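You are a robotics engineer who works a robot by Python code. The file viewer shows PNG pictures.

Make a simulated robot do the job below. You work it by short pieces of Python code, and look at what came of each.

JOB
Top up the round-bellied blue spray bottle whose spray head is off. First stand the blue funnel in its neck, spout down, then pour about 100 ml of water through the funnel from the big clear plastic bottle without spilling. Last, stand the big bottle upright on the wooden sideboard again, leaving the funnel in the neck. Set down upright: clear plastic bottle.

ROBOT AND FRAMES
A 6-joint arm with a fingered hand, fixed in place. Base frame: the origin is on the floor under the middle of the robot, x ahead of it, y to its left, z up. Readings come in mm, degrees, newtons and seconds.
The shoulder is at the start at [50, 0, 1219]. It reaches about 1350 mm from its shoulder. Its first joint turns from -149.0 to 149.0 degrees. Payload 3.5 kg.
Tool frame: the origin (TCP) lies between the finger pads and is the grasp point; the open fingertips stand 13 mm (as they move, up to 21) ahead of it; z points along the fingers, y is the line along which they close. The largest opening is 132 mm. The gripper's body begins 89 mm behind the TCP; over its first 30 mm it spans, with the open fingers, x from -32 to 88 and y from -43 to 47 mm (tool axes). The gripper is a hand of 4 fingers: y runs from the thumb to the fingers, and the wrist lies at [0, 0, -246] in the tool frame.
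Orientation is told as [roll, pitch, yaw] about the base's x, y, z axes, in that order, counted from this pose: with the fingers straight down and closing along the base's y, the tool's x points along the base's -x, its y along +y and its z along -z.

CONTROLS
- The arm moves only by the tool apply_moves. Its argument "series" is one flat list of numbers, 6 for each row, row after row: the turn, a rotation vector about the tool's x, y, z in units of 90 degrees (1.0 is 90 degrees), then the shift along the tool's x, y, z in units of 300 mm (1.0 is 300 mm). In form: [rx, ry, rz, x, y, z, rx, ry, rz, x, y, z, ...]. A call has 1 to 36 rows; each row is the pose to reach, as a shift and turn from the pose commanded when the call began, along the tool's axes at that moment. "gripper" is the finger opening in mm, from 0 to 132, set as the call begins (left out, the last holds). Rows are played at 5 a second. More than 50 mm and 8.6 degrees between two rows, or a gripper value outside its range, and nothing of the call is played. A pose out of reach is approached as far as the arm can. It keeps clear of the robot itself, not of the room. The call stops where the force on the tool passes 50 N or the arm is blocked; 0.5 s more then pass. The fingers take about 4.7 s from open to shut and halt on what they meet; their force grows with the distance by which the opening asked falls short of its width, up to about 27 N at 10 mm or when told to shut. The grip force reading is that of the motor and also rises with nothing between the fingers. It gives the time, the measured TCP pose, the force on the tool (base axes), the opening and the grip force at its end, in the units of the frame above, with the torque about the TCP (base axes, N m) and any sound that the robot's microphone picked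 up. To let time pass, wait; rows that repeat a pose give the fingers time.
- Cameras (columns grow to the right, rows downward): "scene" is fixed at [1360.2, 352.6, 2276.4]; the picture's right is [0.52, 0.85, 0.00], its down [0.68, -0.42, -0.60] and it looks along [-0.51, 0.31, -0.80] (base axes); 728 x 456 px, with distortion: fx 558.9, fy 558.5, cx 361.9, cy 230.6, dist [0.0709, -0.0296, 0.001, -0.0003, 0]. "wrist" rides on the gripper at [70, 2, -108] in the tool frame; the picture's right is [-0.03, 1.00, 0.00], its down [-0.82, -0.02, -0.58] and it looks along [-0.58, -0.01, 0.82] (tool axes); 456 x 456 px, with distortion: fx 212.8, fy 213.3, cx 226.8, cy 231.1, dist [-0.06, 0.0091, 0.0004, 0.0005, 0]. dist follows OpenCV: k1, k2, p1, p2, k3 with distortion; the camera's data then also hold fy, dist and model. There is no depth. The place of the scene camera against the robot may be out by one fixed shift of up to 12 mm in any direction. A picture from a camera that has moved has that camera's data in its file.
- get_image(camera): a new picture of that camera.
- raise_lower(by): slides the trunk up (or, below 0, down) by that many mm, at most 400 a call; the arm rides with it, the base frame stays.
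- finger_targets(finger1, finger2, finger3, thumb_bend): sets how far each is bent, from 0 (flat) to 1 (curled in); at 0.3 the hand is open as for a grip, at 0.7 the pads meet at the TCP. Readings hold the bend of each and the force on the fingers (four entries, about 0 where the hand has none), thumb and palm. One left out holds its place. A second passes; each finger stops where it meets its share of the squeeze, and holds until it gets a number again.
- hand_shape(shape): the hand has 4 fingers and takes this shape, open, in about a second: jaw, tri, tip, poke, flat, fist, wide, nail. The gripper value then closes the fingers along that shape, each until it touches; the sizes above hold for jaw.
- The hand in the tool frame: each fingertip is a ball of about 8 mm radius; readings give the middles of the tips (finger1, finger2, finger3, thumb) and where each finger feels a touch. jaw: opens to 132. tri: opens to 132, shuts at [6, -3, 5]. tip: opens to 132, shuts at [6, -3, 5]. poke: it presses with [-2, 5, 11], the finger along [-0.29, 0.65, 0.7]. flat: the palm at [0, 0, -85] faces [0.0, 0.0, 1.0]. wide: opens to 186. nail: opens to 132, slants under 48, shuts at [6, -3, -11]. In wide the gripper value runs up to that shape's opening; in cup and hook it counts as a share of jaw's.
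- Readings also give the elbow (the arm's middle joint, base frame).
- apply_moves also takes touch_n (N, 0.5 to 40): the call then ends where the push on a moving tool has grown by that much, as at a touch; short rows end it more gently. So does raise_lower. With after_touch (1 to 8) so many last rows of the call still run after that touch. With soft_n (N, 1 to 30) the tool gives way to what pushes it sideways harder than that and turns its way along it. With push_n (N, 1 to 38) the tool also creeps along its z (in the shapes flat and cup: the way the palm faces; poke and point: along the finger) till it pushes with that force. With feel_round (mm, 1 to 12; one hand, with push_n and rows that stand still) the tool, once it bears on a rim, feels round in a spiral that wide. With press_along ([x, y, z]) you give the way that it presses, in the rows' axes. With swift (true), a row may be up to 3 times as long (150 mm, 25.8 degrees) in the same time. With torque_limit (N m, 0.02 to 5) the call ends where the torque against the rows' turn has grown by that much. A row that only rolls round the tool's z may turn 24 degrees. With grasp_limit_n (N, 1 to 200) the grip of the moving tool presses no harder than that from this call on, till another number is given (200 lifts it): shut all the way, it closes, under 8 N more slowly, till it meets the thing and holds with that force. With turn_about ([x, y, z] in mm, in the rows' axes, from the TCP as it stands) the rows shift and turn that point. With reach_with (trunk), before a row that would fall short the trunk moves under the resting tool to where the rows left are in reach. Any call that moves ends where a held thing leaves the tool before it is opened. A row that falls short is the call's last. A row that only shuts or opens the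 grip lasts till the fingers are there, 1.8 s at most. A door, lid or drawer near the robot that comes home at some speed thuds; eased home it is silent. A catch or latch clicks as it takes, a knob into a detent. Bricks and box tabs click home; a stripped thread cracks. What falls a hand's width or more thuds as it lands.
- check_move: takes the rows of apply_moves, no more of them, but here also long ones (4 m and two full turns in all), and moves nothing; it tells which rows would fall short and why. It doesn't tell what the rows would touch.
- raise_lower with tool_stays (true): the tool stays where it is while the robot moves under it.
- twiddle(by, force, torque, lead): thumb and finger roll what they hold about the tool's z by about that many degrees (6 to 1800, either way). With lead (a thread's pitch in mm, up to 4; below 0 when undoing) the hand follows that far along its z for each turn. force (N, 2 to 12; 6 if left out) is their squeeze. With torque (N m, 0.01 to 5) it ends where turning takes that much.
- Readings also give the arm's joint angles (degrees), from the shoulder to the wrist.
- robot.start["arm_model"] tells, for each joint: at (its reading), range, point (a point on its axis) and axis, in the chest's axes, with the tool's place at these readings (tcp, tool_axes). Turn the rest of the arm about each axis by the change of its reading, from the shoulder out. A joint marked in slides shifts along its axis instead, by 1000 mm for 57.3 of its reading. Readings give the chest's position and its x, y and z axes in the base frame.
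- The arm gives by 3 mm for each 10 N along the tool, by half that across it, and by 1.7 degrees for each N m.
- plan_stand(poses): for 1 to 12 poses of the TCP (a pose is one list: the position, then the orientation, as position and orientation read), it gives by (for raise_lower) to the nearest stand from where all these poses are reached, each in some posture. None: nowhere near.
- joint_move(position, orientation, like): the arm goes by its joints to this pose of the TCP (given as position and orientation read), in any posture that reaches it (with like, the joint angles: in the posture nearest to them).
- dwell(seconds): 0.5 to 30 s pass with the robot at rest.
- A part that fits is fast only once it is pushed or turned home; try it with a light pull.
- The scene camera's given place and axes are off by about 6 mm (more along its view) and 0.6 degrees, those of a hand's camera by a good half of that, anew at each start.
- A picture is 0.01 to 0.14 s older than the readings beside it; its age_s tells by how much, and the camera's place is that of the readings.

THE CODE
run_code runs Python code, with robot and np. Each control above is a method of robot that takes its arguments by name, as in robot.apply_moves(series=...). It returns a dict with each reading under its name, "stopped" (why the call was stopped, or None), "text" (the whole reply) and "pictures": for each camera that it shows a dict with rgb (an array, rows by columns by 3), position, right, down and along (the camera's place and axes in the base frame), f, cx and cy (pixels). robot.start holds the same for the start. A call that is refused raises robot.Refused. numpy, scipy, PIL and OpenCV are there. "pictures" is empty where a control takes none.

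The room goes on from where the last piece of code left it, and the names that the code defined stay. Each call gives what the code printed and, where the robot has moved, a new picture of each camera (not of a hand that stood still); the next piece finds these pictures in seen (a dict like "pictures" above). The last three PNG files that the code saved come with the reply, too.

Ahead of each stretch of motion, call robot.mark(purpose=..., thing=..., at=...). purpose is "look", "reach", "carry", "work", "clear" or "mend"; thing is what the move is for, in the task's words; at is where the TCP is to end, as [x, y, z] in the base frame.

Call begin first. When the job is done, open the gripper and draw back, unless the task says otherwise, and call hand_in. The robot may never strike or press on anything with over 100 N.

Request:
begin()

```text
The code runs in /workdir/runs/start0.
t: 0.0
position: [868.5, 408.2, 972.3]
orientation: [0.0, -0.1, 0.0]
force: [-0.2, -0.3, -0.7]
moment: [-0.01, 0.01, 0.01]
opening: 131.9
gripper_force: 0.0
shape: jaw
bend: [0.3, 0.3, 0.3, 0.3]
finger forces: [0.1, 0.0, 0.1, 0.0, 0.0, 0.1]
fingertips: [[18.2, 74.3, 5.7], [-18.2, 74.3, 4.4], [-18.3, -73.6, 5.1], [18.3, -73.9, 5.3]]
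joint angles: [-26.5, 0.0, 11.1, 13.9, 0.0, -90.0, -63.5]
elbow: [778.7, 363.4, 1218.0]
trunk travel left (down, up): [-884.0, 86.0]
chest position: [0.5, -0.2, 1219.2]
chest axes: [[1.0, 0.0, 0.0], [0.0, 1.0, 0.0], [0.0, 0.0, 1.0]]
at 0 s; pictures: scene, wrist
```

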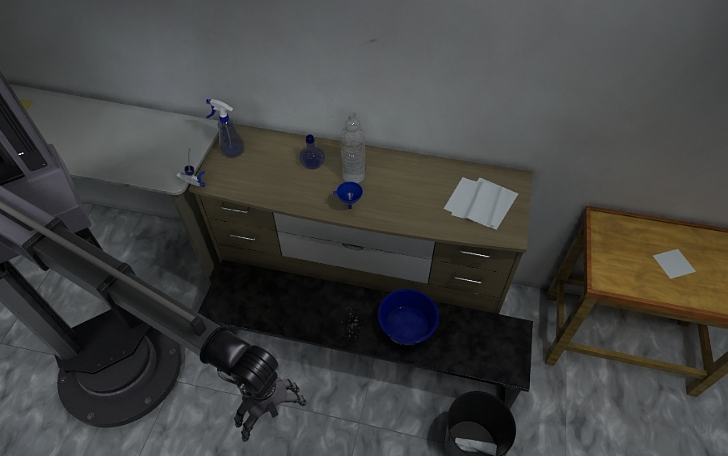

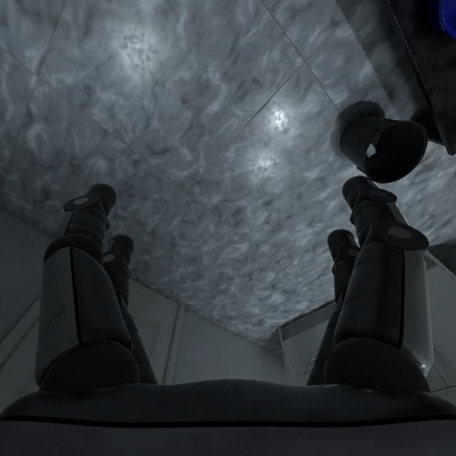

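```python
from PIL import Image
import cv2, json
print(robot.start.keys())
print(robot.start['arm_model'])
p=robot.start['pictures']
for k in p:
    print(k,{a:b for a,b in p[k].items() if a!='rgb'})
im=p['scene']['rgb']
def crop(im,x0,y0,x1,y1,s,name):
    c=Image.fromarray(im[y0:y1,x0:x1]).resize(((x1-x0)*s,(y1-y0)*s),Image.BICUBIC); c.save(name)
crop(im,270,95,400,225,8,'a.png')
crop(im,150,70,560,350,3,'b.png')
```

```text
dict_keys(['stopped', 'text', 't', 'position', 'orientation', 'force', 'moment', 'opening', 'gripper_force', 'shape', 'bend', 'finger forces', 'fingertips', 'joint angles', 'elbow', 'trunk travel left (down, up)', 'chest position', 'chest axes', 'pictures', 'arm_model'])
{'at': [-26.48, 0.0, 11.05, 13.89, 0.0, -90.0, -63.52], 'range': [[-147.0, 147.0], [0.0, 0.0], [0.0, 18.0], [0.0, 18.0], [-164.0, 164.0], [-115.0, 115.0], [-172.0, 172.0]], 'point': [[50.0, 0.0, -110.0], [50.0, 0.0, 0.0], [544.9, 246.6, 0.0], [779.7, 363.6, 0.0], [779.7, 363.6, 0.0], [869.2, 408.2, 0.0], [869.2, 408.2, -65.0]], 'axis': [[0.0, 0.0, -1.0], [0.0, 0.0, 0.0], [0.8951, 0.446, 0.0], [0.8951, 0.446, 0.0], [0.8951, 0.446, 0.0], [0.446, -0.8951, 0.0], [0.0, -0.0001, -1.0]], 'slides': [False, False, True, True, False, False, False], 'tcp': [869.2, 408.2, -246.4], 'tool_axes': [[-1.0, -0.0001, 0.0], [0.0, 1.0, -0.0001], [0.0, -0.0001, -1.0]]}
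scene {'position': array([1360.2,  352.6, 2276.4]), 'right': array([0.5248, 0.8512, 0.    ]), 'down': array([ 0.6812, -0.42  , -0.5997]), 'along': array([-0.5105,  0.3147, -0.8002]), 'f': 558.9, 'cx': 361.9, 'cy': 230.6, 'fy': 558.5, 'dist': array([ 0.0709, -0.0296,  0.001 , -0.0003,  0.    ]), 'model': 'radial', 'age_s': 0.024}
wrist {'position': array([ 799.5,  408.9, 1081.1]), 'right': array([2.460e-02, 9.997e-01, 9.000e-04]), 'down': array([ 0.8164, -0.0206,  0.5772]), 'along': array([ 0.577 , -0.0134, -0.8166]), 'f': 212.8, 'cx': 226.8, 'cy': 231.1, 'fy': 213.3, 'dist': array([-0.06  ,  0.0091,  0.0004,  0.0005,  0.    ]), 'model': 'radial', 'age_s': 0.053}
at 0 s; pictures: a.png, b.png
```

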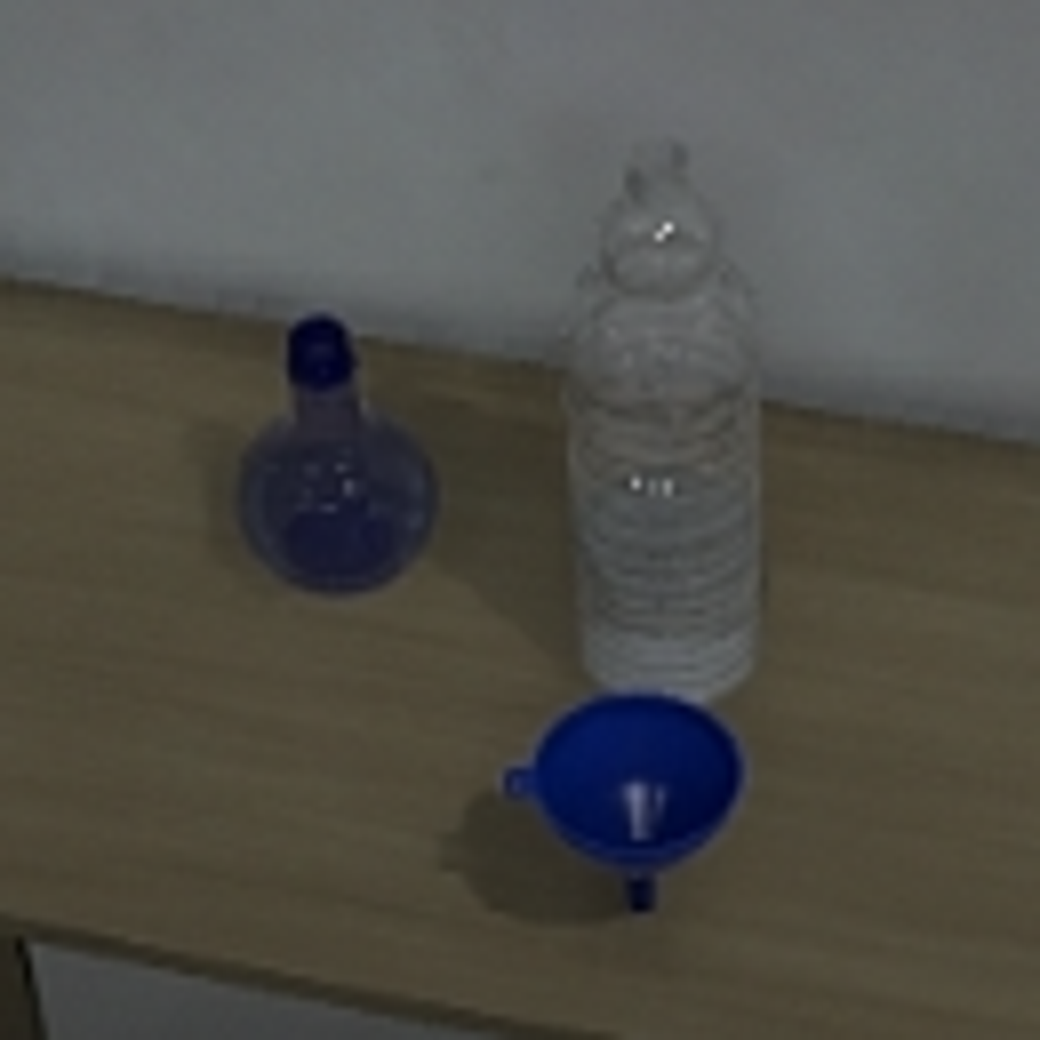

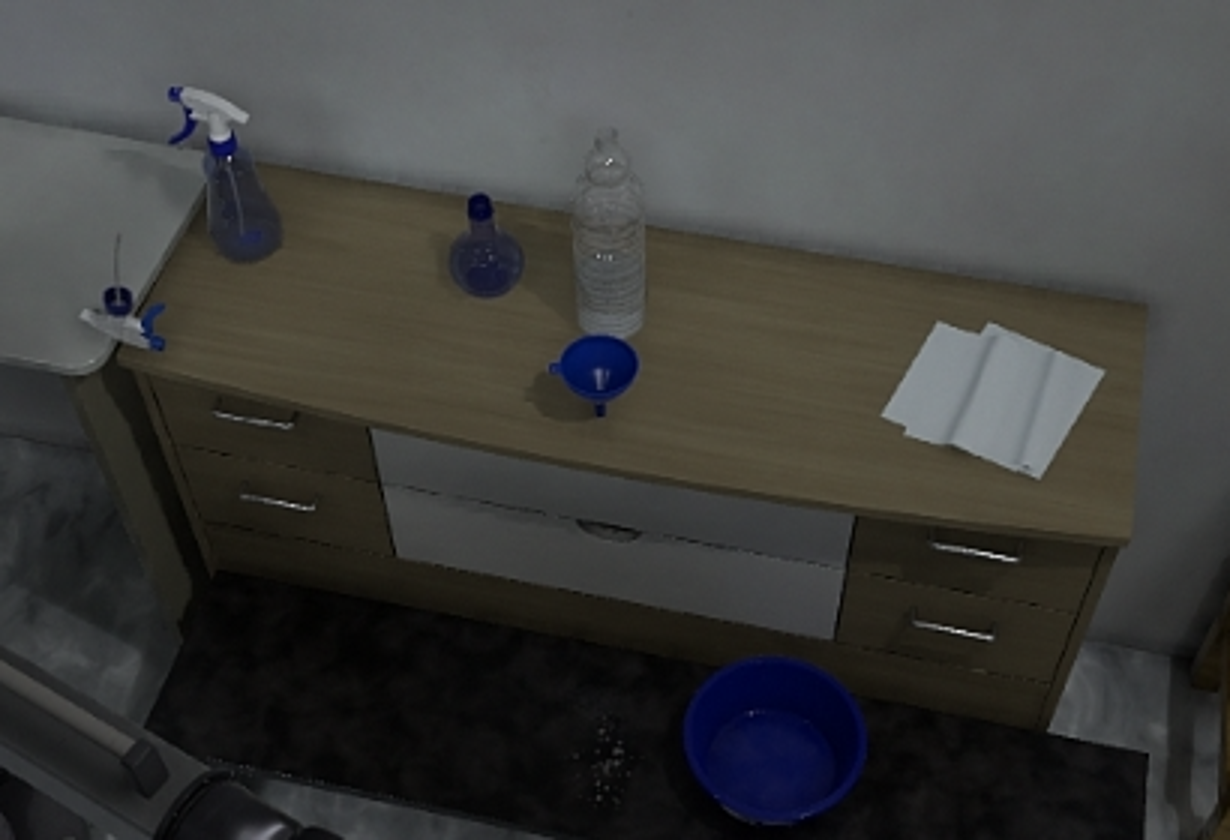

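```python
def K(c): return np.array([[c['f'],0,c['cx']],[0,c['fy'],c['cy']],[0,0,1.]])
def Rc(c): return np.array([c['right'],c['down'],c['along']]).T
def ray(c,u,v):
    q=cv2.undistortPointsIter(np.array([[[u,v]]],float),K(c),np.array(c['dist']),None,None,(3,100,1e-9))[0,0]
    d=Rc(c)@np.array([q[0],q[1],1.]); return d/np.linalg.norm(d)
def onz(c,u,v,z):
    d=ray(c,u,v); o=np.array(c['position']); return o+d*(z-o[2])/d[2]
def proj(c,P):
    P=np.atleast_2d(np.array(P,float)); Q=(P-np.array(c['position']))@Rc(c)
    return cv2.projectPoints(Q,np.zeros(3),np.zeros(3),K(c),np.array(c['dist']))[0][:,0]
def crop(im,x0,y0,x1,y1,s,name,g=1.0,gain=1.0):
    a=(np.clip(im[y0:y1,x0:x1]/255.*gain,0,1)**g*255).astype(np.uint8)
    c=Image.fromarray(a).resize(((x1-x0)*s,(y1-y0)*s),Image.LANCZOS); c.save(name); return c
np.set_printoptions(precision=1,suppress=True)
S0=p['scene']
ims=[robot.get_image(camera='scene')['pictures']['scene']['rgb'].astype(float) for i in range(6)]
print(np.std(ims,axis=0).mean())
avg0=np.mean(ims,axis=0)
crop(avg0,320,170,375,220,18,'a.png',0.7,1.6)
crop(avg0,290,105,380,190,12,'b.png',0.9,1.8)
crop(avg0,470,150,620,330,6,'c.png',0.7,1.5)
for uv in [(515,284),(545,289)]: print('floor',onz(S0,*uv,0))
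for z in (700,750,800,850):
    print(z,[onz(S0,*uv,z) for uv in [(532,171.5),(526.5,249.5),(190,187),(225,124),(350,208),(353,173),(312.5,161)]])
```

```text
0.6630860275604479
floor [ 555.9 1698.2    0. ]
floor [ 649.3 1798.9    0. ]
700 [array([ 454.5, 1670.7,  700. ]), array([ 718.4, 1409.3,  700. ]), array([-153.6,  535.2,  700. ]), array([-402.5,  782.6,  700. ]), array([244.4, 989.7, 700. ]), array([ 102.6, 1088. ,  700. ]), array([-33.8, 986.7, 700. ])]
750 [array([ 483.2, 1628.8,  750. ]), array([ 738.8, 1375.7,  750. ]), array([-105.6,  529.4,  750. ]), array([-346.6,  769. ,  750. ]), array([279.8, 969.5, 750. ]), array([ 142.5, 1064.7,  750. ]), array([ 10.4, 966.6, 750. ])]
800 [array([ 512., 1587.,  800.]), array([ 759.1, 1342.2,  800. ]), array([-57.5, 523.6, 800. ]), array([-290.7,  755.3,  800. ]), array([315.1, 949.2, 800. ]), array([ 182.3, 1041.3,  800. ]), array([ 54.6, 946.5, 800. ])]
850 [array([ 540.7, 1545.2,  850. ]), array([ 779.5, 1308.7,  850. ]), array([ -9.5, 517.8, 850. ]), array([-234.8,  741.7,  850. ]), array([350.5, 929. , 850. ]), array([ 222.2, 1018. ,  850. ]), array([ 98.9, 926.4, 850. ])]
at 0 s; pictures: a.png, b.png, c.png
```

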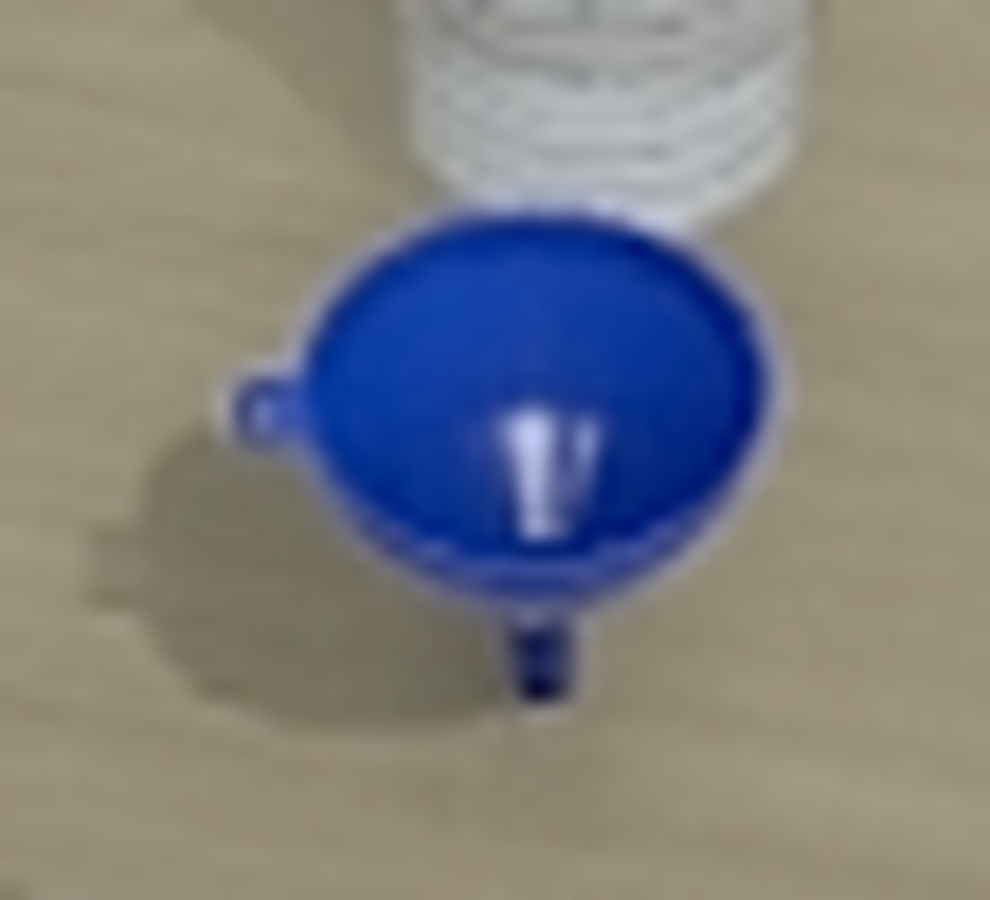

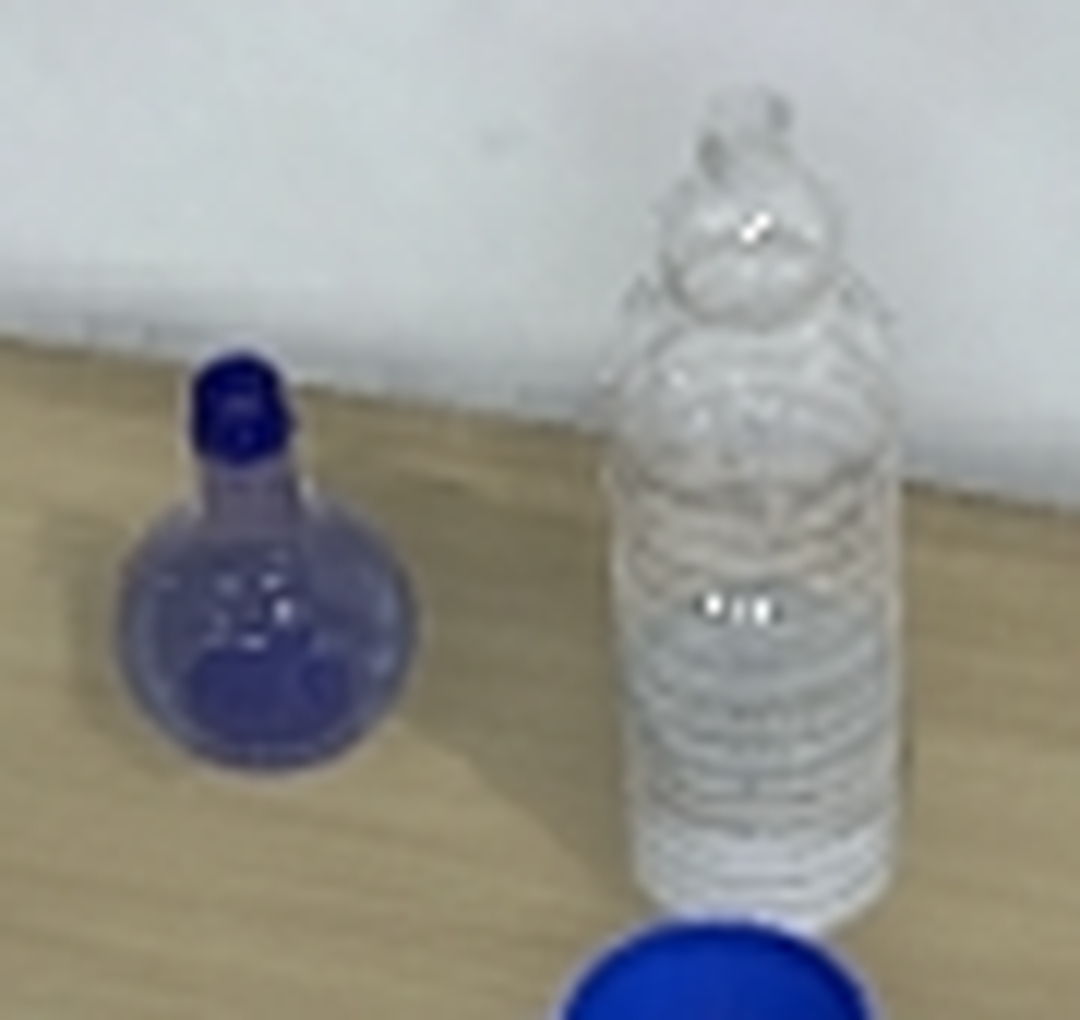

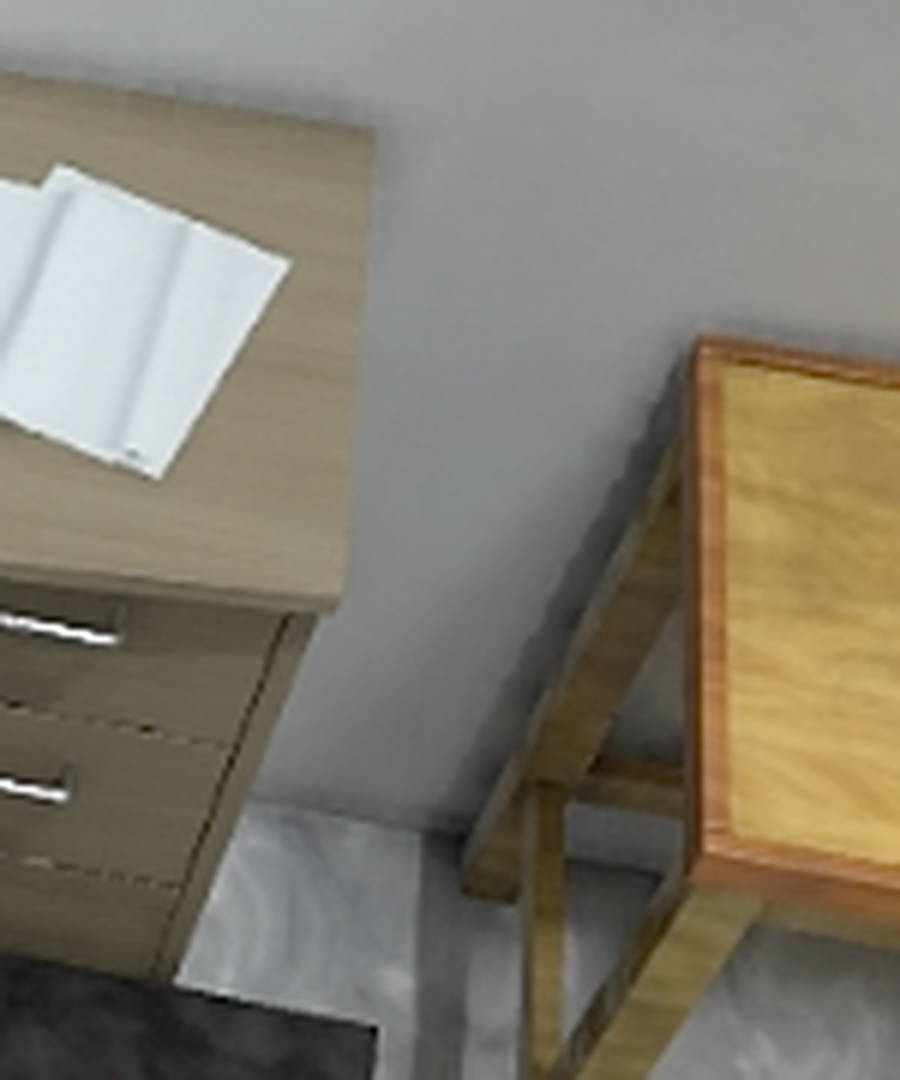

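```python
from scipy.spatial.transform import Rotation as Rot, Slerp
from scipy.optimize import least_squares
from scipy.interpolate import CubicSpline, PchipInterpolator
R0=np.diag([-1.,1,-1])
def ori2R(o): return Rot.from_euler('xyz',o,degrees=True).as_matrix()@R0
def R2ori(R): return Rot.from_matrix(R@R0.T).as_euler('xyz',degrees=True)
AM=robot.start['arm_model']
def fk(q,cz):
    P=np.array(AM['tcp'],float); R=np.array(AM['tool_axes']).T
    for i in range(6,-1,-1):
        a=np.array(AM['axis'][i]); d=q[i]-AM['at'][i]
        if np.linalg.norm(a)<.5: continue
        if AM['slides'][i]: P=P+a*d*1000/57.3
        else:
            M=Rot.from_rotvec(a*np.radians(d)).as_matrix(); o=np.array(AM['point'][i]); P=o+M@(P-o); R=M@R
    return P+np.array([0,0,cz]),R
cmdP=np.array(robot.start['position'],float); cmdR=ori2R([0,0,0])
def rows_for(poses):
    s=[]
    for P,R in poses:
        s+=list(Rot.from_matrix(cmdR.T@R).as_rotvec()/(np.pi/2))+list(cmdR.T@(P-cmdP)/300)
    return [float(x) for x in s]
def steps(poses):
    ps=[(cmdP,cmdR)]+list(poses)
    return max(np.linalg.norm(a[0]-b[0]) for a,b in zip(ps,ps[1:])),max(np.degrees(Rot.from_matrix(a[1].T@b[1]).magnitude()) for a,b in zip(ps,ps[1:]))
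def ease(n): 
    t=np.arange(1,n+1)/n; return .5-.5*np.cos(np.pi*t)
def line(P,R,n,ctrl=None):
    sl=Slerp([0,1],Rot.from_matrix([cmdR,R])); out=[]
    pts=[cmdP]+[np.array(c,float) for c in (ctrl or [])]+[np.array(P,float)]
    for s in ease(n):
        q=list(pts)
        while len(q)>1: q=[a+(b-a)*s for a,b in zip(q,q[1:])]
        out.append((q[0],sl(min(s,1)).as_matrix()))
    return out
LOG=[]
def show(r,keys=('stopped','t','position','orientation','force','moment','opening','gripper_force','finger forces','joint angles')):
    print({k:r.get(k) for k in keys})
def go(poses,**kw):
    global cmdP,cmdR,last
    r=robot.apply_moves(series=rows_for(poses),**kw); last=r; LOG.append(r)
    if r['stopped']:
        cmdP=np.array(r['position'],float); cmdR=ori2R(r['orientation']); print(r['text'])
    else: cmdP,cmdR=np.array(poses[-1][0],float),poses[-1][1]
    show(r); return r
poses=line([400,870,1000],ori2R([0,0,85]),24,ctrl=[[720,710,1000]])
print(steps(poses))
print(robot.check_move(series=rows_for(poses))['text'])
```

```text
(np.float64(43.072309548347164), np.float64(5.5473631693521925))
would fall short: row 4, 5, 6, 7, 8, 9, 10, 11, 12, 13, 14, 15, 16, 17, 18, 19, 20, 21, 22, 23, 24 (row 4: the arm can't take that pose from this posture; short by 19.0 mm and 2.0 degrees; no clear posture reaches the last pose from here; with reach_with the robot looks for a place from which the rows are in reach)
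fingertips at the last pose, as now bent (base frame): [[325.0, 858.0, 995.0], [329.0, 894.0, 995.0], [476.0, 881.0, 995.0], [473.0, 846.0, 995.0]]
at 0 s; pictures: scene, wrist
```

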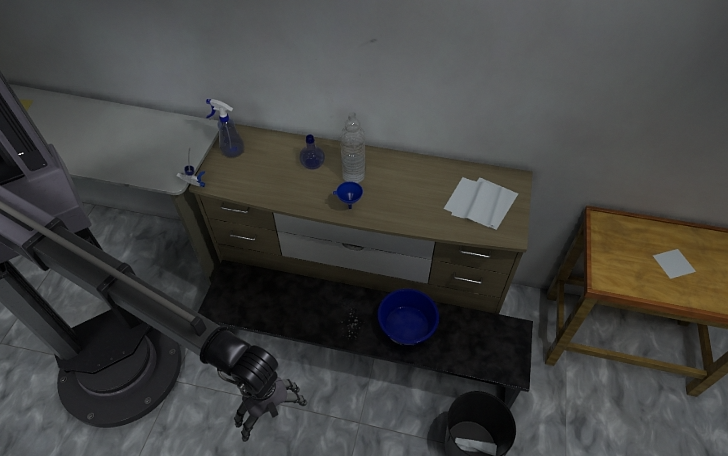

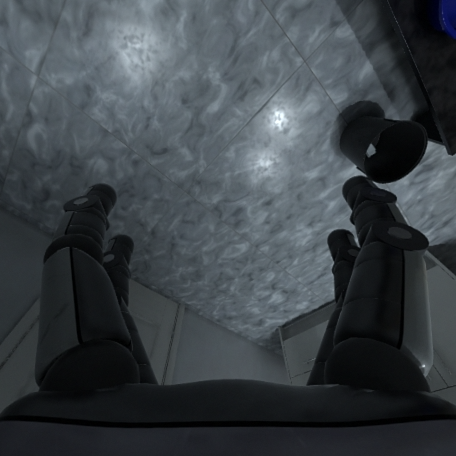

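```python
def chk(poses):
    r=robot.check_move(series=rows_for(poses)); return r['text'].split('\n')[0]
for name,P,o in [('same z',[400,870,972.3],[0,0,85]),('down',[868.5,408.2,872],[0,0,0]),('up',[868.5,408.2,1000],[0,0,0]),('yaw',[868.5,408.2,972.3],[0,0,60]),('in',[768.5,358.2,972.3],[0,0,0]),('out',[968.5,458.2,972.3],[0,0,0]),('side',[800,520,972.3],[0,0,0])]:
    print(name,chk(line(P,ori2R(o),12)))
for ps in [[400,870,1000,0,0,85],[294,961,860,0,0,85],[28,958,1000,0,0,85]]:
    print(robot.plan_stand(poses=[ps])['text'])
```

```text
same z every row is in reach
down would fall short: row 2, 3, 4, 5, 6, 7, 8, 9, 10, 11, 12 (row 2: the arm can't take that pose from this posture; short by 7.0 mm and 0.0 degrees; the last pose is in reach with the trunk moved by -100.0 mm; with reach_with the robot looks for a place from which the rows are in reach)
up would fall short: row 3, 4, 5, 6, 7, 8, 9, 10, 11, 12 (row 3: the arm can't take that pose from this posture; short by 4.0 mm and 0.0 degrees; no clear posture reaches the last pose from here; with reach_with the robot looks for a place from which the rows are in reach)
yaw every row is in reach
in every row is in reach
out every row is in reach
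side every row is in reach
by: None
by: None
by: None
at 0 s; pictures: scene, wrist
```

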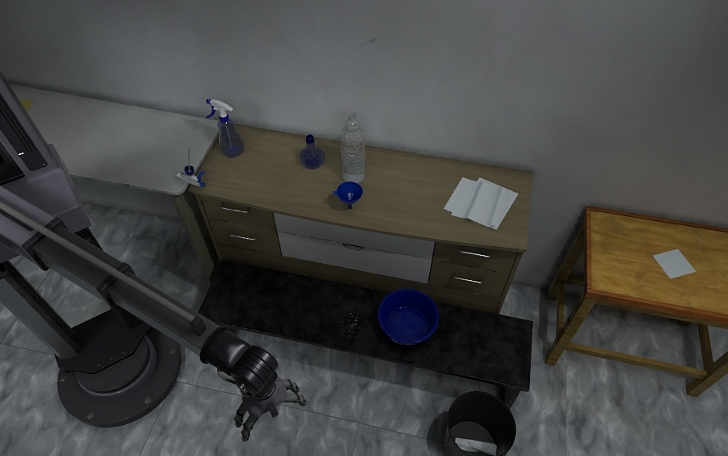

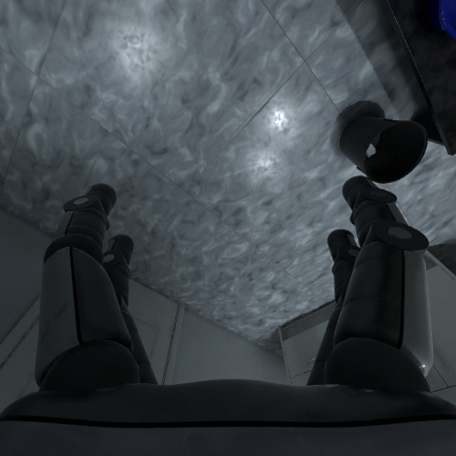

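```python
robot.mark(purpose='reach',thing='blue funnel',at=[294,961,860])
poses=line([440,840,972.3],ori2R([0,0,90]),22,ctrl=[[730,690,972.3]])
print(steps(poses),chk(poses))
r=go(poses)
print(r['chest position'], r['pictures'].keys())
W1=robot.get_image(camera='wrist')['pictures']['wrist']
crop(W1['rgb'],0,0,456,456,2,'a.png',0.7,1.3)
```

```text
(np.float64(43.36559340947808), np.float64(6.404167722297833)) every row is in reach
{'stopped': None, 't': 4.9, 'position': [440.5, 839.5, 973.1], 'orientation': [0.0, 0.0, 89.9], 'force': [-0.3, -0.6, 0.1], 'moment': [0.02, 0.0, 0.02], 'opening': 131.9, 'gripper_force': 0.1, 'finger forces': [0.0, 0.0, 0.1, 0.1, 0.1, 0.0], 'joint angles': [-65.0, 0.0, 11.6, 14.0, 0.0, -90.0, -114.8]}
[0.5, -0.1, 1219.2] dict_keys([])
at 5 s; pictures: scene, wrist, a.png
```

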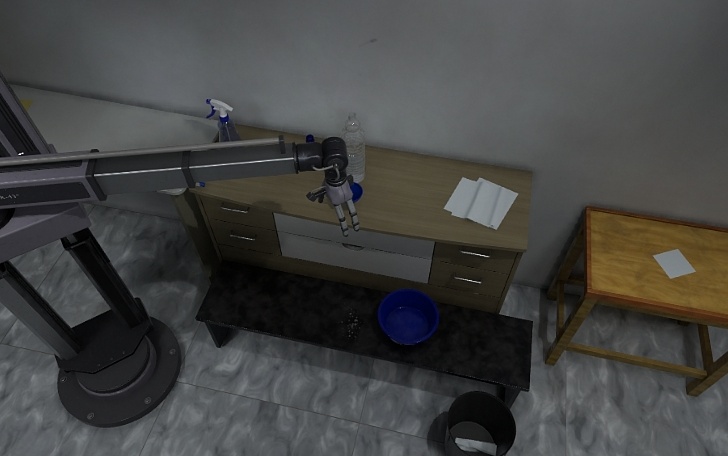

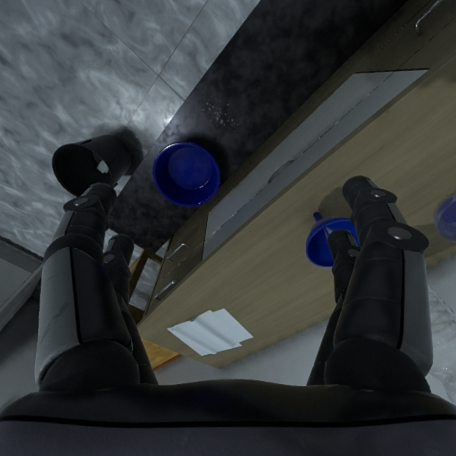

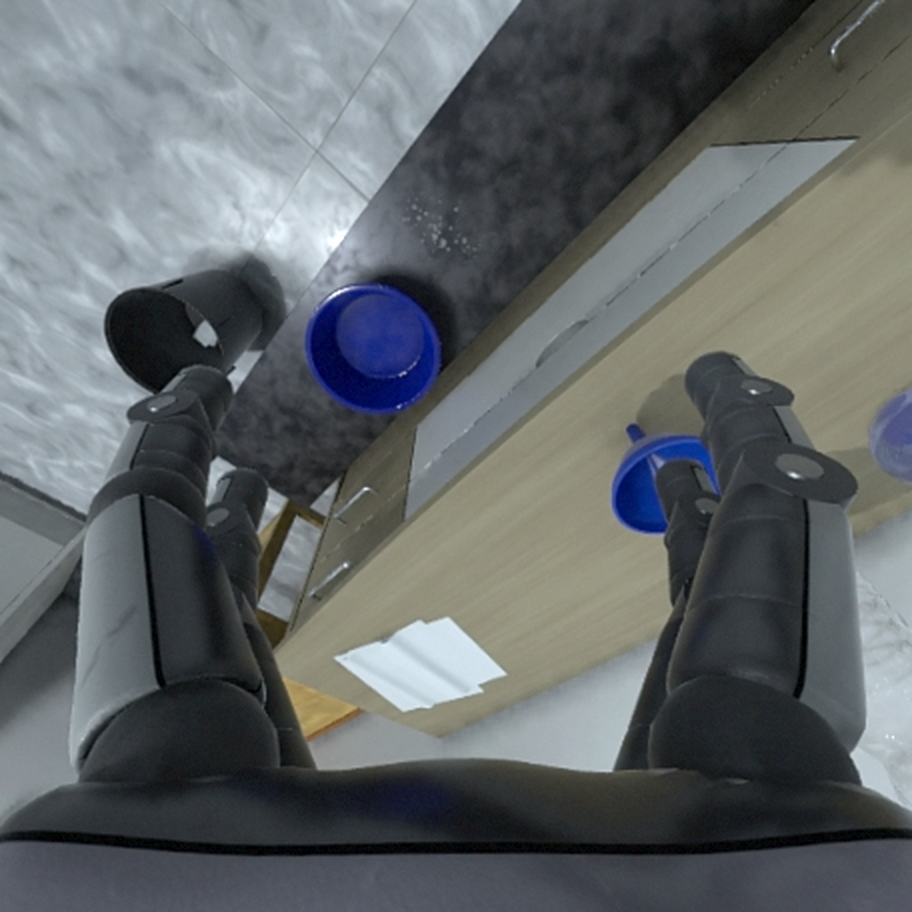

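```python
def tri(obs):
    A=np.zeros((3,3)); b=np.zeros(3); L=[]
    for c,u,v in obs:
        d=ray(c,u,v); M=np.eye(3)-np.outer(d,d); A+=M; b+=M@np.array(c['position']); L.append((M,np.array(c['position'])))
    X=np.linalg.solve(A,b); return X,np.array([np.linalg.norm(M@(X-o)) for M,o in L])
def grab(cam,n=4):
    cs=[robot.get_image(camera=cam)['pictures'][cam] for i in range(n)]
    c=dict(cs[-1]); c['rgb']=np.mean([x['rgb'].astype(float) for x in cs],axis=0); return c
W1=grab('wrist'); S1=grab('scene'); r1=last
def c2(x,y,x0=0,y0=0,s=2): return (x0+(x+.5)/s-.5,y0+(y+.5)/s-.5)
print('tip',tri([(W1,*c2(632,429)),(S0,*c2(541,686,320,170,18))]))
print('corner',tri([(W1,*c2(441,737)),(S0,*c2(375,128,470,150,6))]))
print('paper',tri([(W1,*c2(507,675)),(S0,*c2(938,321,150,70,3))]))
print('paper',tri([(W1,*c2(447,616)),(S0,*c2(881,414,150,70,3))]))
print('paper',tri([(W1,*c2(403,711)),(S0,*c2(1104,371,150,70,3))]))
print('paper',tri([(W1,*c2(334,658)),(S0,*c2(1040,478,150,70,3))]))
print('drawer',tri([(W1,*c2(711,146)),(S0,*c2(397,557,150,70,3))]))
print('drawer',tri([(W1,*c2(416,428)),(S0,*c2(834,640,150,70,3))]))
crop(W1['rgb'],290,190,380,280,10,'a.png',0.7,1.3)
crop(S1['rgb'],290,125,390,245,8,'b.png',0.7,1.3)
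print(last['fingertips'])
print(proj(S1,np.array(last['position'])+np.array(last['fingertips'])@ori2R(last['orientation']).T))
```

```text
tip (array([289.6, 961.9, 765.3]), array([1.2, 1.2]))
corner (array([ 485.2, 1628.7,  748.3]), array([4.6, 4.6]))
paper (array([ 376.2, 1390.6,  755.4]), array([3.2, 3.2]))
paper (array([ 459.3, 1241.8,  756.5]), array([4.7, 4.7]))
paper (array([ 543.3, 1507. ,  754.6]), array([4.1, 4.1]))
paper (array([ 626.3, 1340. ,  755. ]), array([3.4, 3.4]))
drawer (array([103.5, 746.5, 408.3]), array([1.9, 1.9]))
drawer (array([ 520.5, 1169.4,  406.2]), array([2.8, 2.8]))
[[18.2, 74.3, 5.7], [-18.2, 74.3, 4.4], [-18.3, -73.6, 5.1], [18.3, -73.9, 5.3]]
[[321.6 201.4]
 [332.  196.3]
 [357.1 229.3]
 [346.4 234.7]]
at 5 s; pictures: a.png, b.png
```

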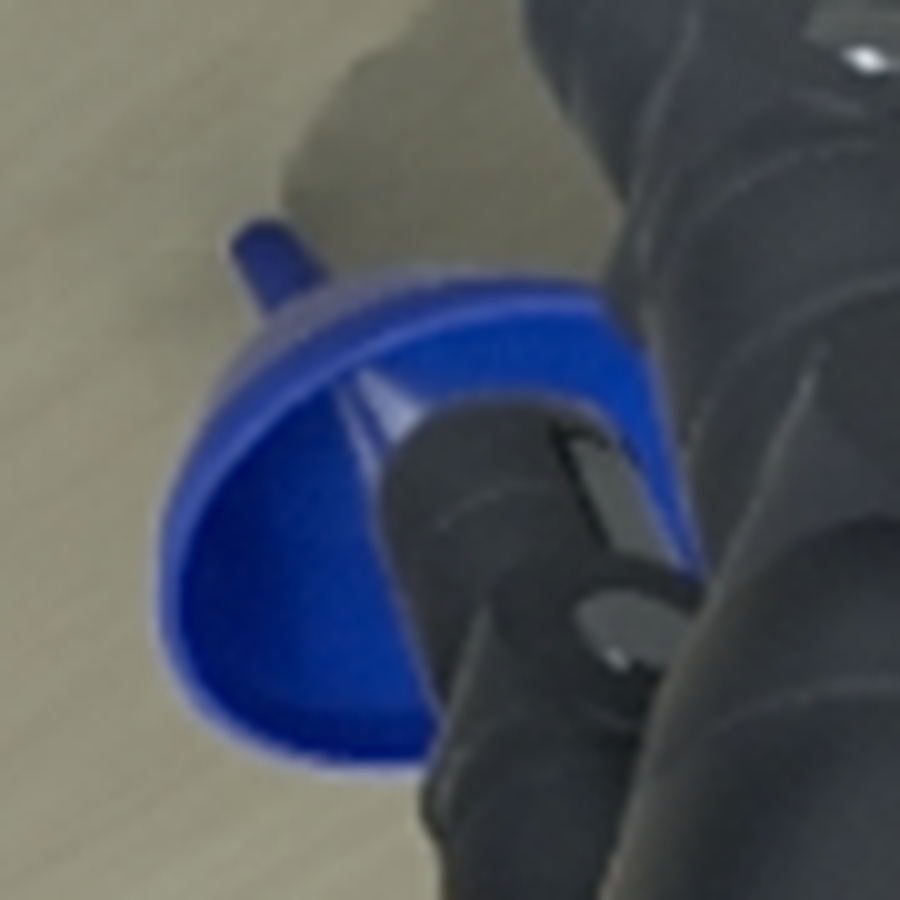

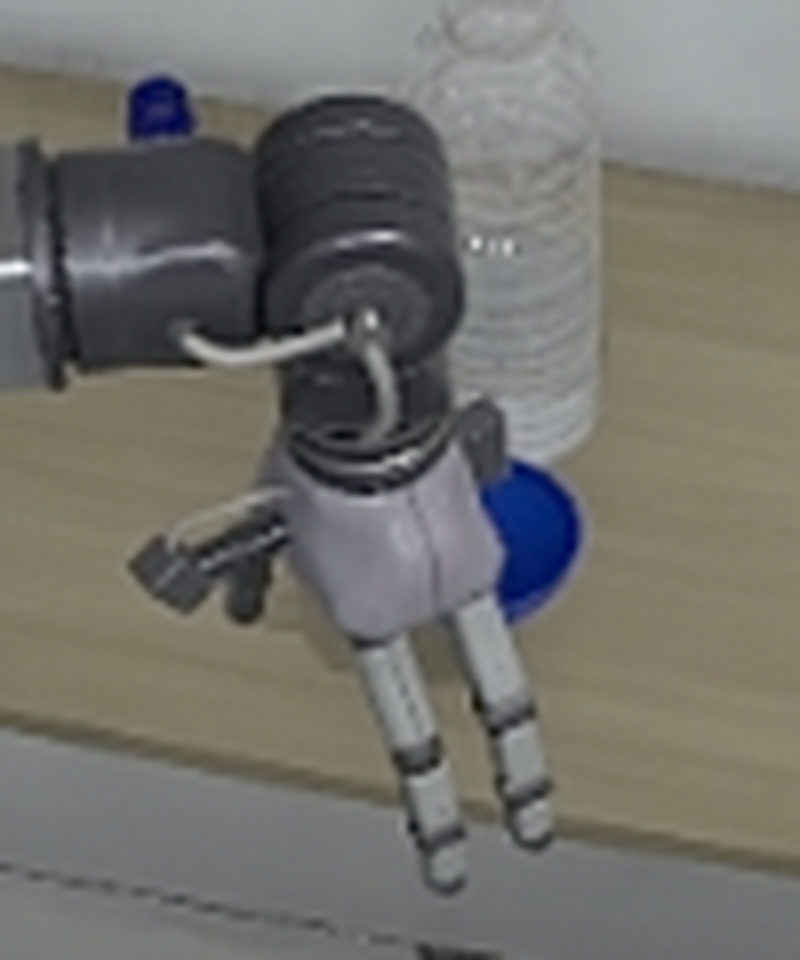

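```python
poses=line([290,962,972.3],ori2R([0,0,90]),10)
poses=[(P+np.array([0,0,dz]),R) for (P,R),dz in zip(poses+[poses[-1]]*2,[0,0,0,0,0,0,0,0,-2,-10,-20,-25])]
print(steps(poses))
r=go(poses,gripper=116)
print(r['text'])
W2=grab('wrist'); S2=grab('scene'); r2=last
crop(W2['rgb'],0,0,456,456,2,'a.png',0.7,1.3)
```

```text
(np.float64(29.874129029745315), np.float64(6.36110936292703e-15))
{'stopped': None, 't': 7.2, 'position': [293.4, 958.3, 972.1], 'orientation': [0.0, 0.0, 89.8], 'force': [-0.1, -0.7, -0.4], 'moment': [0.04, 0.01, 0.02], 'opening': 113.0, 'gripper_force': 0.0, 'finger forces': [0.0, 0.0, 0.0, 0.0, 0.0, 0.1], 'joint angles': [-75.7, 0.0, 13.4, 15.8, 0.0, -90.0, -104.1]}
t: 7.2
position: [293.4, 958.3, 972.1]
orientation: [0.0, 0.0, 89.8]
force: [-0.1, -0.7, -0.4]
moment: [0.04, 0.01, 0.02]
opening: 113.0
gripper_force: 0.0
shape: jaw
bend: [0.35, 0.35, 0.35, 0.36]
finger forces: [0.0, 0.0, 0.0, 0.0, 0.0, 0.1]
fingertips: [[17.8, 65.2, 5.4], [-18.3, 64.2, 4.3], [-17.8, -65.0, 4.6], [18.4, -65.6, 4.7]]
joint angles: [-75.7, 0.0, 13.4, 15.8, 0.0, -90.0, -104.1]
elbow: [268.4, 861.6, 1220.1]
out of reach, approached as far as the arm can: row 10 (row 10: the arm can't take that pose from this posture; short by 11.0 mm and 0.0 degrees)
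joints allow a turn about the tool's z of: [270.0, -60.0]
trunk travel left (down, up): [-884.0, 86.0]
chest position: [0.6, -0.2, 1219.2]
chest axes: [[1.0, 0.0001, -0.0001], [-0.0001, 1.0, 0.0], [0.0001, 0.0, 1.0]]
at 7 s; pictures: scene, wrist, a.png
```

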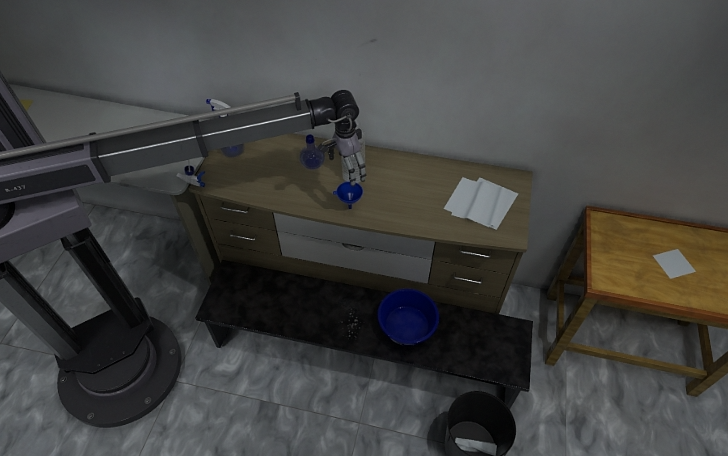

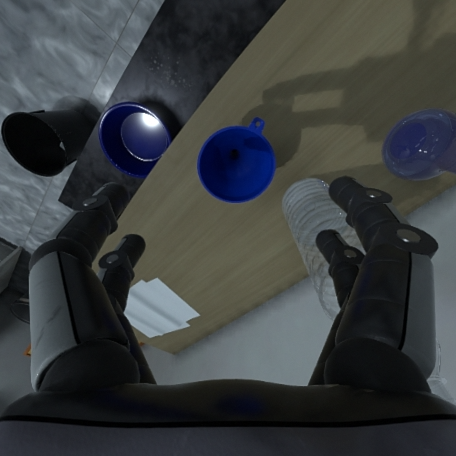

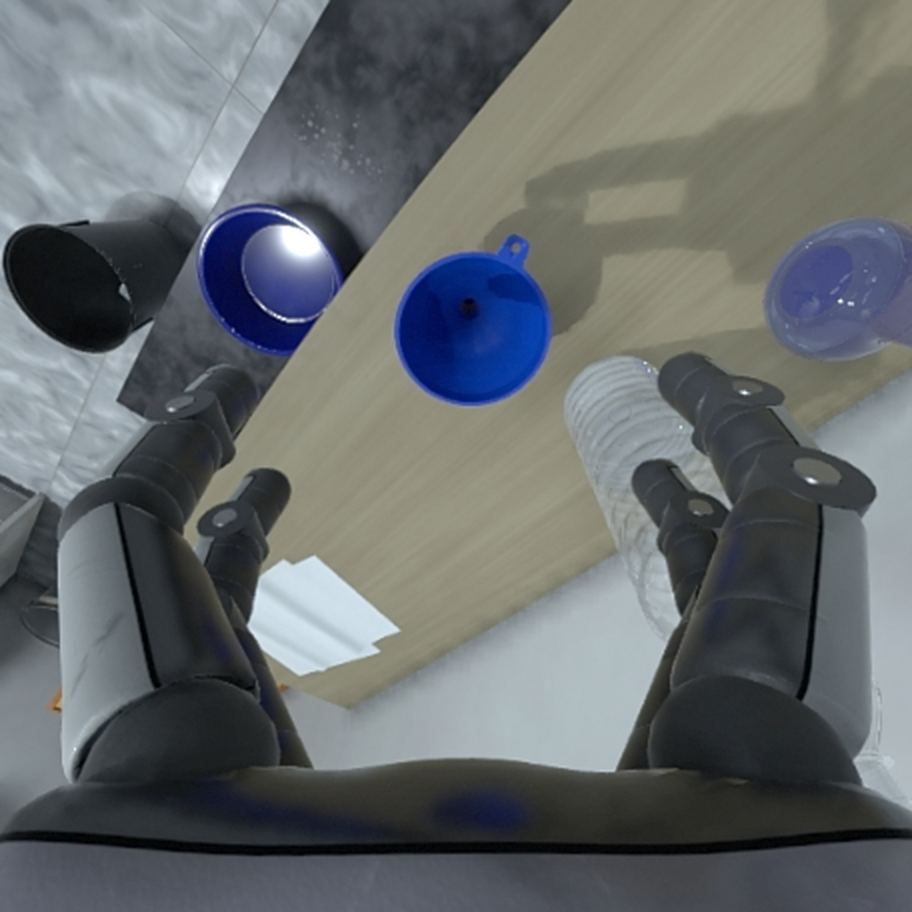

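```python
from scipy.ndimage import map_coordinates, gaussian_filter1d
def sync():
    global cmdP,cmdR
    cmdP=np.array(last['position'],float); cmdR=ori2R(last['orientation'])
sync()
def blue(im): return im[...,2]-0.5*(im[...,0]+im[...,1])
def edge_pts(c,cen,angs,r0,r1,f=blue):
    B=f(c['rgb'].astype(float)); out=[]
    rr=np.arange(r0,r1,0.1)
    for a in np.radians(angs):
        xs=cen[0]+rr*np.cos(a); ys=cen[1]+rr*np.sin(a)
        v=map_coordinates(B,[ys,xs],order=1)
        bg=np.median(v[-15:]); idx=np.where(v>bg+30)[0]
        if len(idx)==0: continue
        i=idx[-1]; ins=v[max(i-20,0)]; th=(ins+bg)/2
        i=np.where(v>th)[0][-1]; out.append((xs[i],ys[i]))
    return np.array(out)
def overlay(c,box,s,name,pts=(),curves=(),g=0.7,gain=1.3):
    x0,y0,x1,y1=box; im=np.array(crop(c['rgb'],x0,y0,x1,y1,s,name,g,gain))
    T=lambda q:((np.array(q)-[x0,y0]+.5)*s-.5)
    for q in pts: cv2.circle(im,tuple(int(round(v)) for v in T(q)),2,(255,0,0),-1)
    for cu in curves: cv2.polylines(im,[np.round(T(cu)).astype(np.int32)],False,(0,255,0),1,cv2.LINE_AA)
    Image.fromarray(im).save(name)
def circ(C,r,R=np.eye(3)):
    a=np.linspace(0,2*np.pi,60); return np.array(C)+(np.c_[r*np.cos(a),r*np.sin(a),0*a])@R.T
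e2=edge_pts(W2,(236,164),[a for a in range(0,360,8) if not 280<a<320],25,46)
e1=edge_pts(W1,(326,245),range(85,170,6),10,32)
def res(x,sets): return np.concatenate([[np.linalg.norm(onz(c,u,v,x[2])[:2]-x[:2])-x[3] for u,v in e] for c,e in sets])
f=least_squares(res,[290,962,855,43],args=([(W1,e1),(W2,e2)],)); print(f.x,f.fun.std())
x=f.x
overlay(W2,(185,105,290,210),9,'a.png',e2,[proj(W2,circ(x[:3],x[3]))])
overlay(W1,(290,190,380,280),10,'b.png',e1,[proj(W1,circ(x[:3],x[3])),proj(W1,circ([x[0],x[1],760],5))])
S0=dict(S0); S0['rgb']=avg0
overlay(S0,(320,170,375,220),16,'c.png',[],[proj(S0,circ(x[:3],x[3])),proj(S0,circ([x[0],x[1],760],5))])
for a,b in [((507,675),(399,630)),((447,616),(314,556)),((403,711),(299,675)),((441,737),(350,709))]:
    print(tri([(W1,*c2(*a)),(W2,*c2(*b))]))
```

```text
[284.5 968.8 840.1  45.2] 0.09703586898744178
(array([ 379. , 1383.1,  756.6]), array([0.2, 0.2]))
(array([ 462.8, 1247.6,  748.6]), array([0.7, 0.7]))
(array([ 546.6, 1510. ,  750.1]), array([0.1, 0.1]))
(array([ 488.4, 1623.5,  747.9]), array([1.1, 1.1]))
at 7 s; pictures: a.png, b.png, c.png
```

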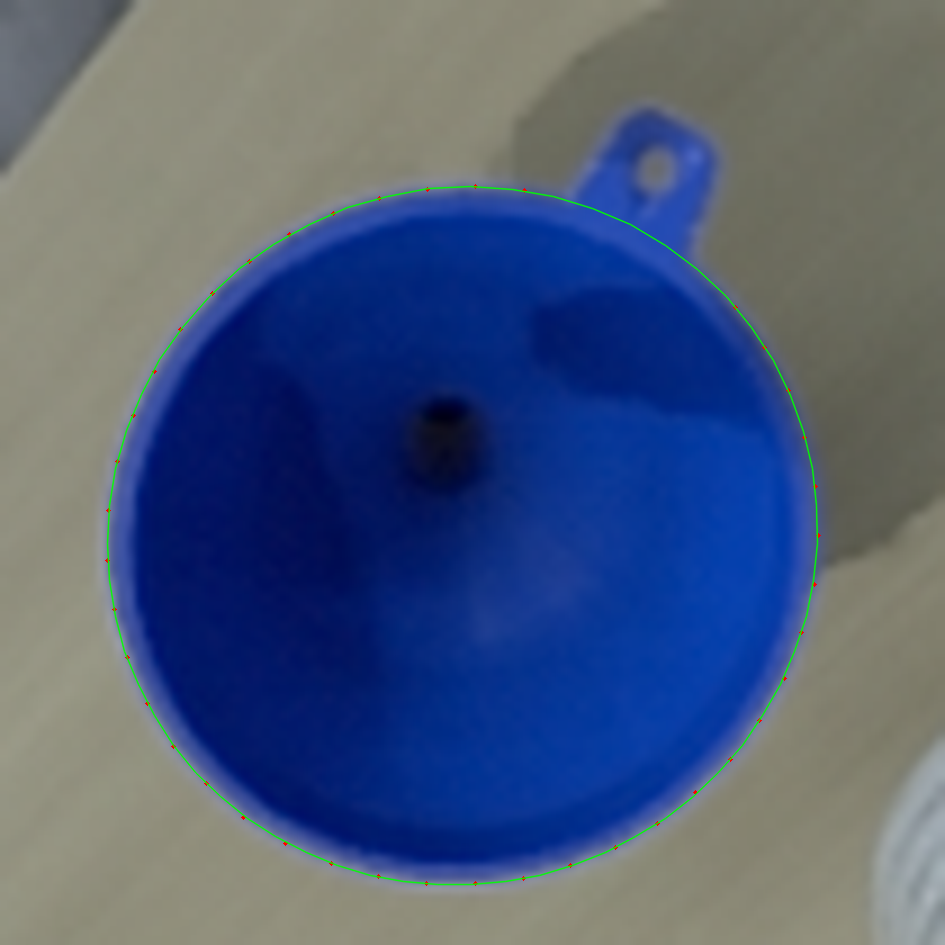

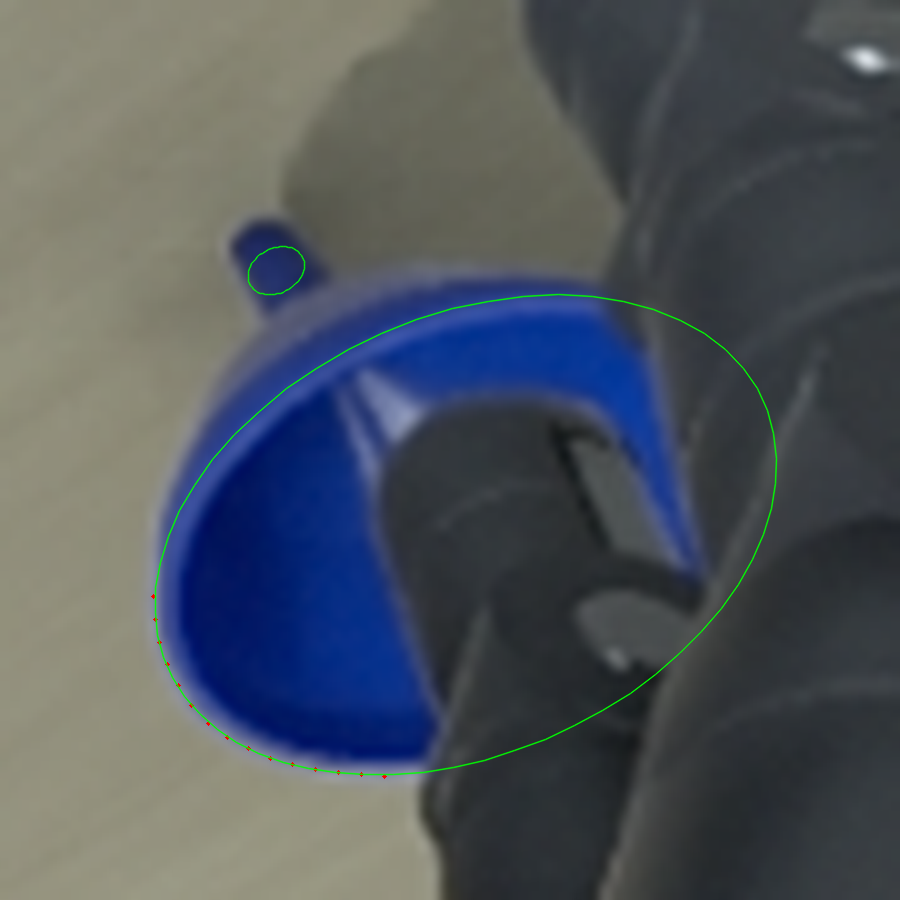

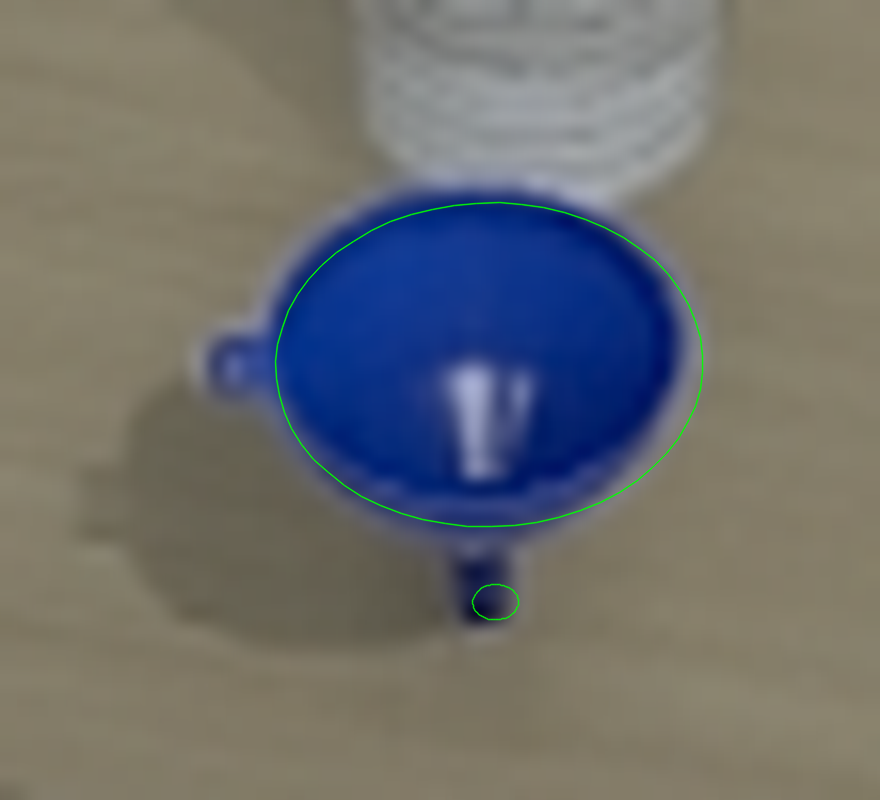

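```python
def lift(by,**kw):
    global last,cmdP
    r=robot.raise_lower(by=float(by),**kw); last=r; LOG.append(r)
    if r['stopped'] or kw: print(r['text']); sync()
    else: cmdP=cmdP+np.array([0,0,by])
    show(r); return r
def tips_world(r): return np.array(r['position'])+np.array(r['fingertips'])@ori2R(r['orientation']).T
def ballcurve(c,P,r):
    d=np.array(P)-c['position']; d/=np.linalg.norm(d); a=np.cross(d,[0.3,0.5,.1]); a/=np.linalg.norm(a)
    return proj(c,circ(P,r,np.array([a,np.cross(d,a),d]).T))
robot.mark(purpose='reach',thing='blue funnel',at=[284.5,968.8,840])
go(line([284.5,968.8,972.6],ori2R([0,0,90]),3))
lift(-132.5)
W3=grab('wrist'); S3=grab('scene'); r3=last
overlay(W3,(100,100,360,360),4,'a.png',[],[proj(W3,circ(x[:3],x[3]))]+[ballcurve(W3,t,8) for t in tips_world(r3)])
overlay(S3,(300,140,400,220),9,'b.png',proj(S3,tips_world(r3)))
```

```text
{'stopped': None, 't': 8.2, 'position': [285.4, 970.6, 972.4], 'orientation': [-0.1, -0.1, 90.3], 'force': [-0.5, -0.1, 0.7], 'moment': [0.02, 0.02, 0.02], 'opening': 113.0, 'gripper_force': 0.1, 'finger forces': [0.0, 0.0, 0.1, 0.1, 0.1, 0.0], 'joint angles': [-76.4, 0.0, 13.7, 16.0, 0.0, -90.0, -104.0]}
{'stopped': None, 't': 10.0, 'position': [284.7, 970.4, 839.6], 'orientation': [-0.1, -0.1, 90.3], 'force': [0.6, -0.1, -0.2], 'moment': [-0.04, 0.03, 0.01], 'opening': 113.0, 'gripper_force': 0.2, 'finger forces': [0.1, 0.1, 0.0, 0.1, 0.0, 0.0], 'joint angles': [-76.4, 0.0, 13.7, 16.0, 0.1, -90.0, -104.0]}
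at 11 s; pictures: scene, wrist, a.png, b.png
```

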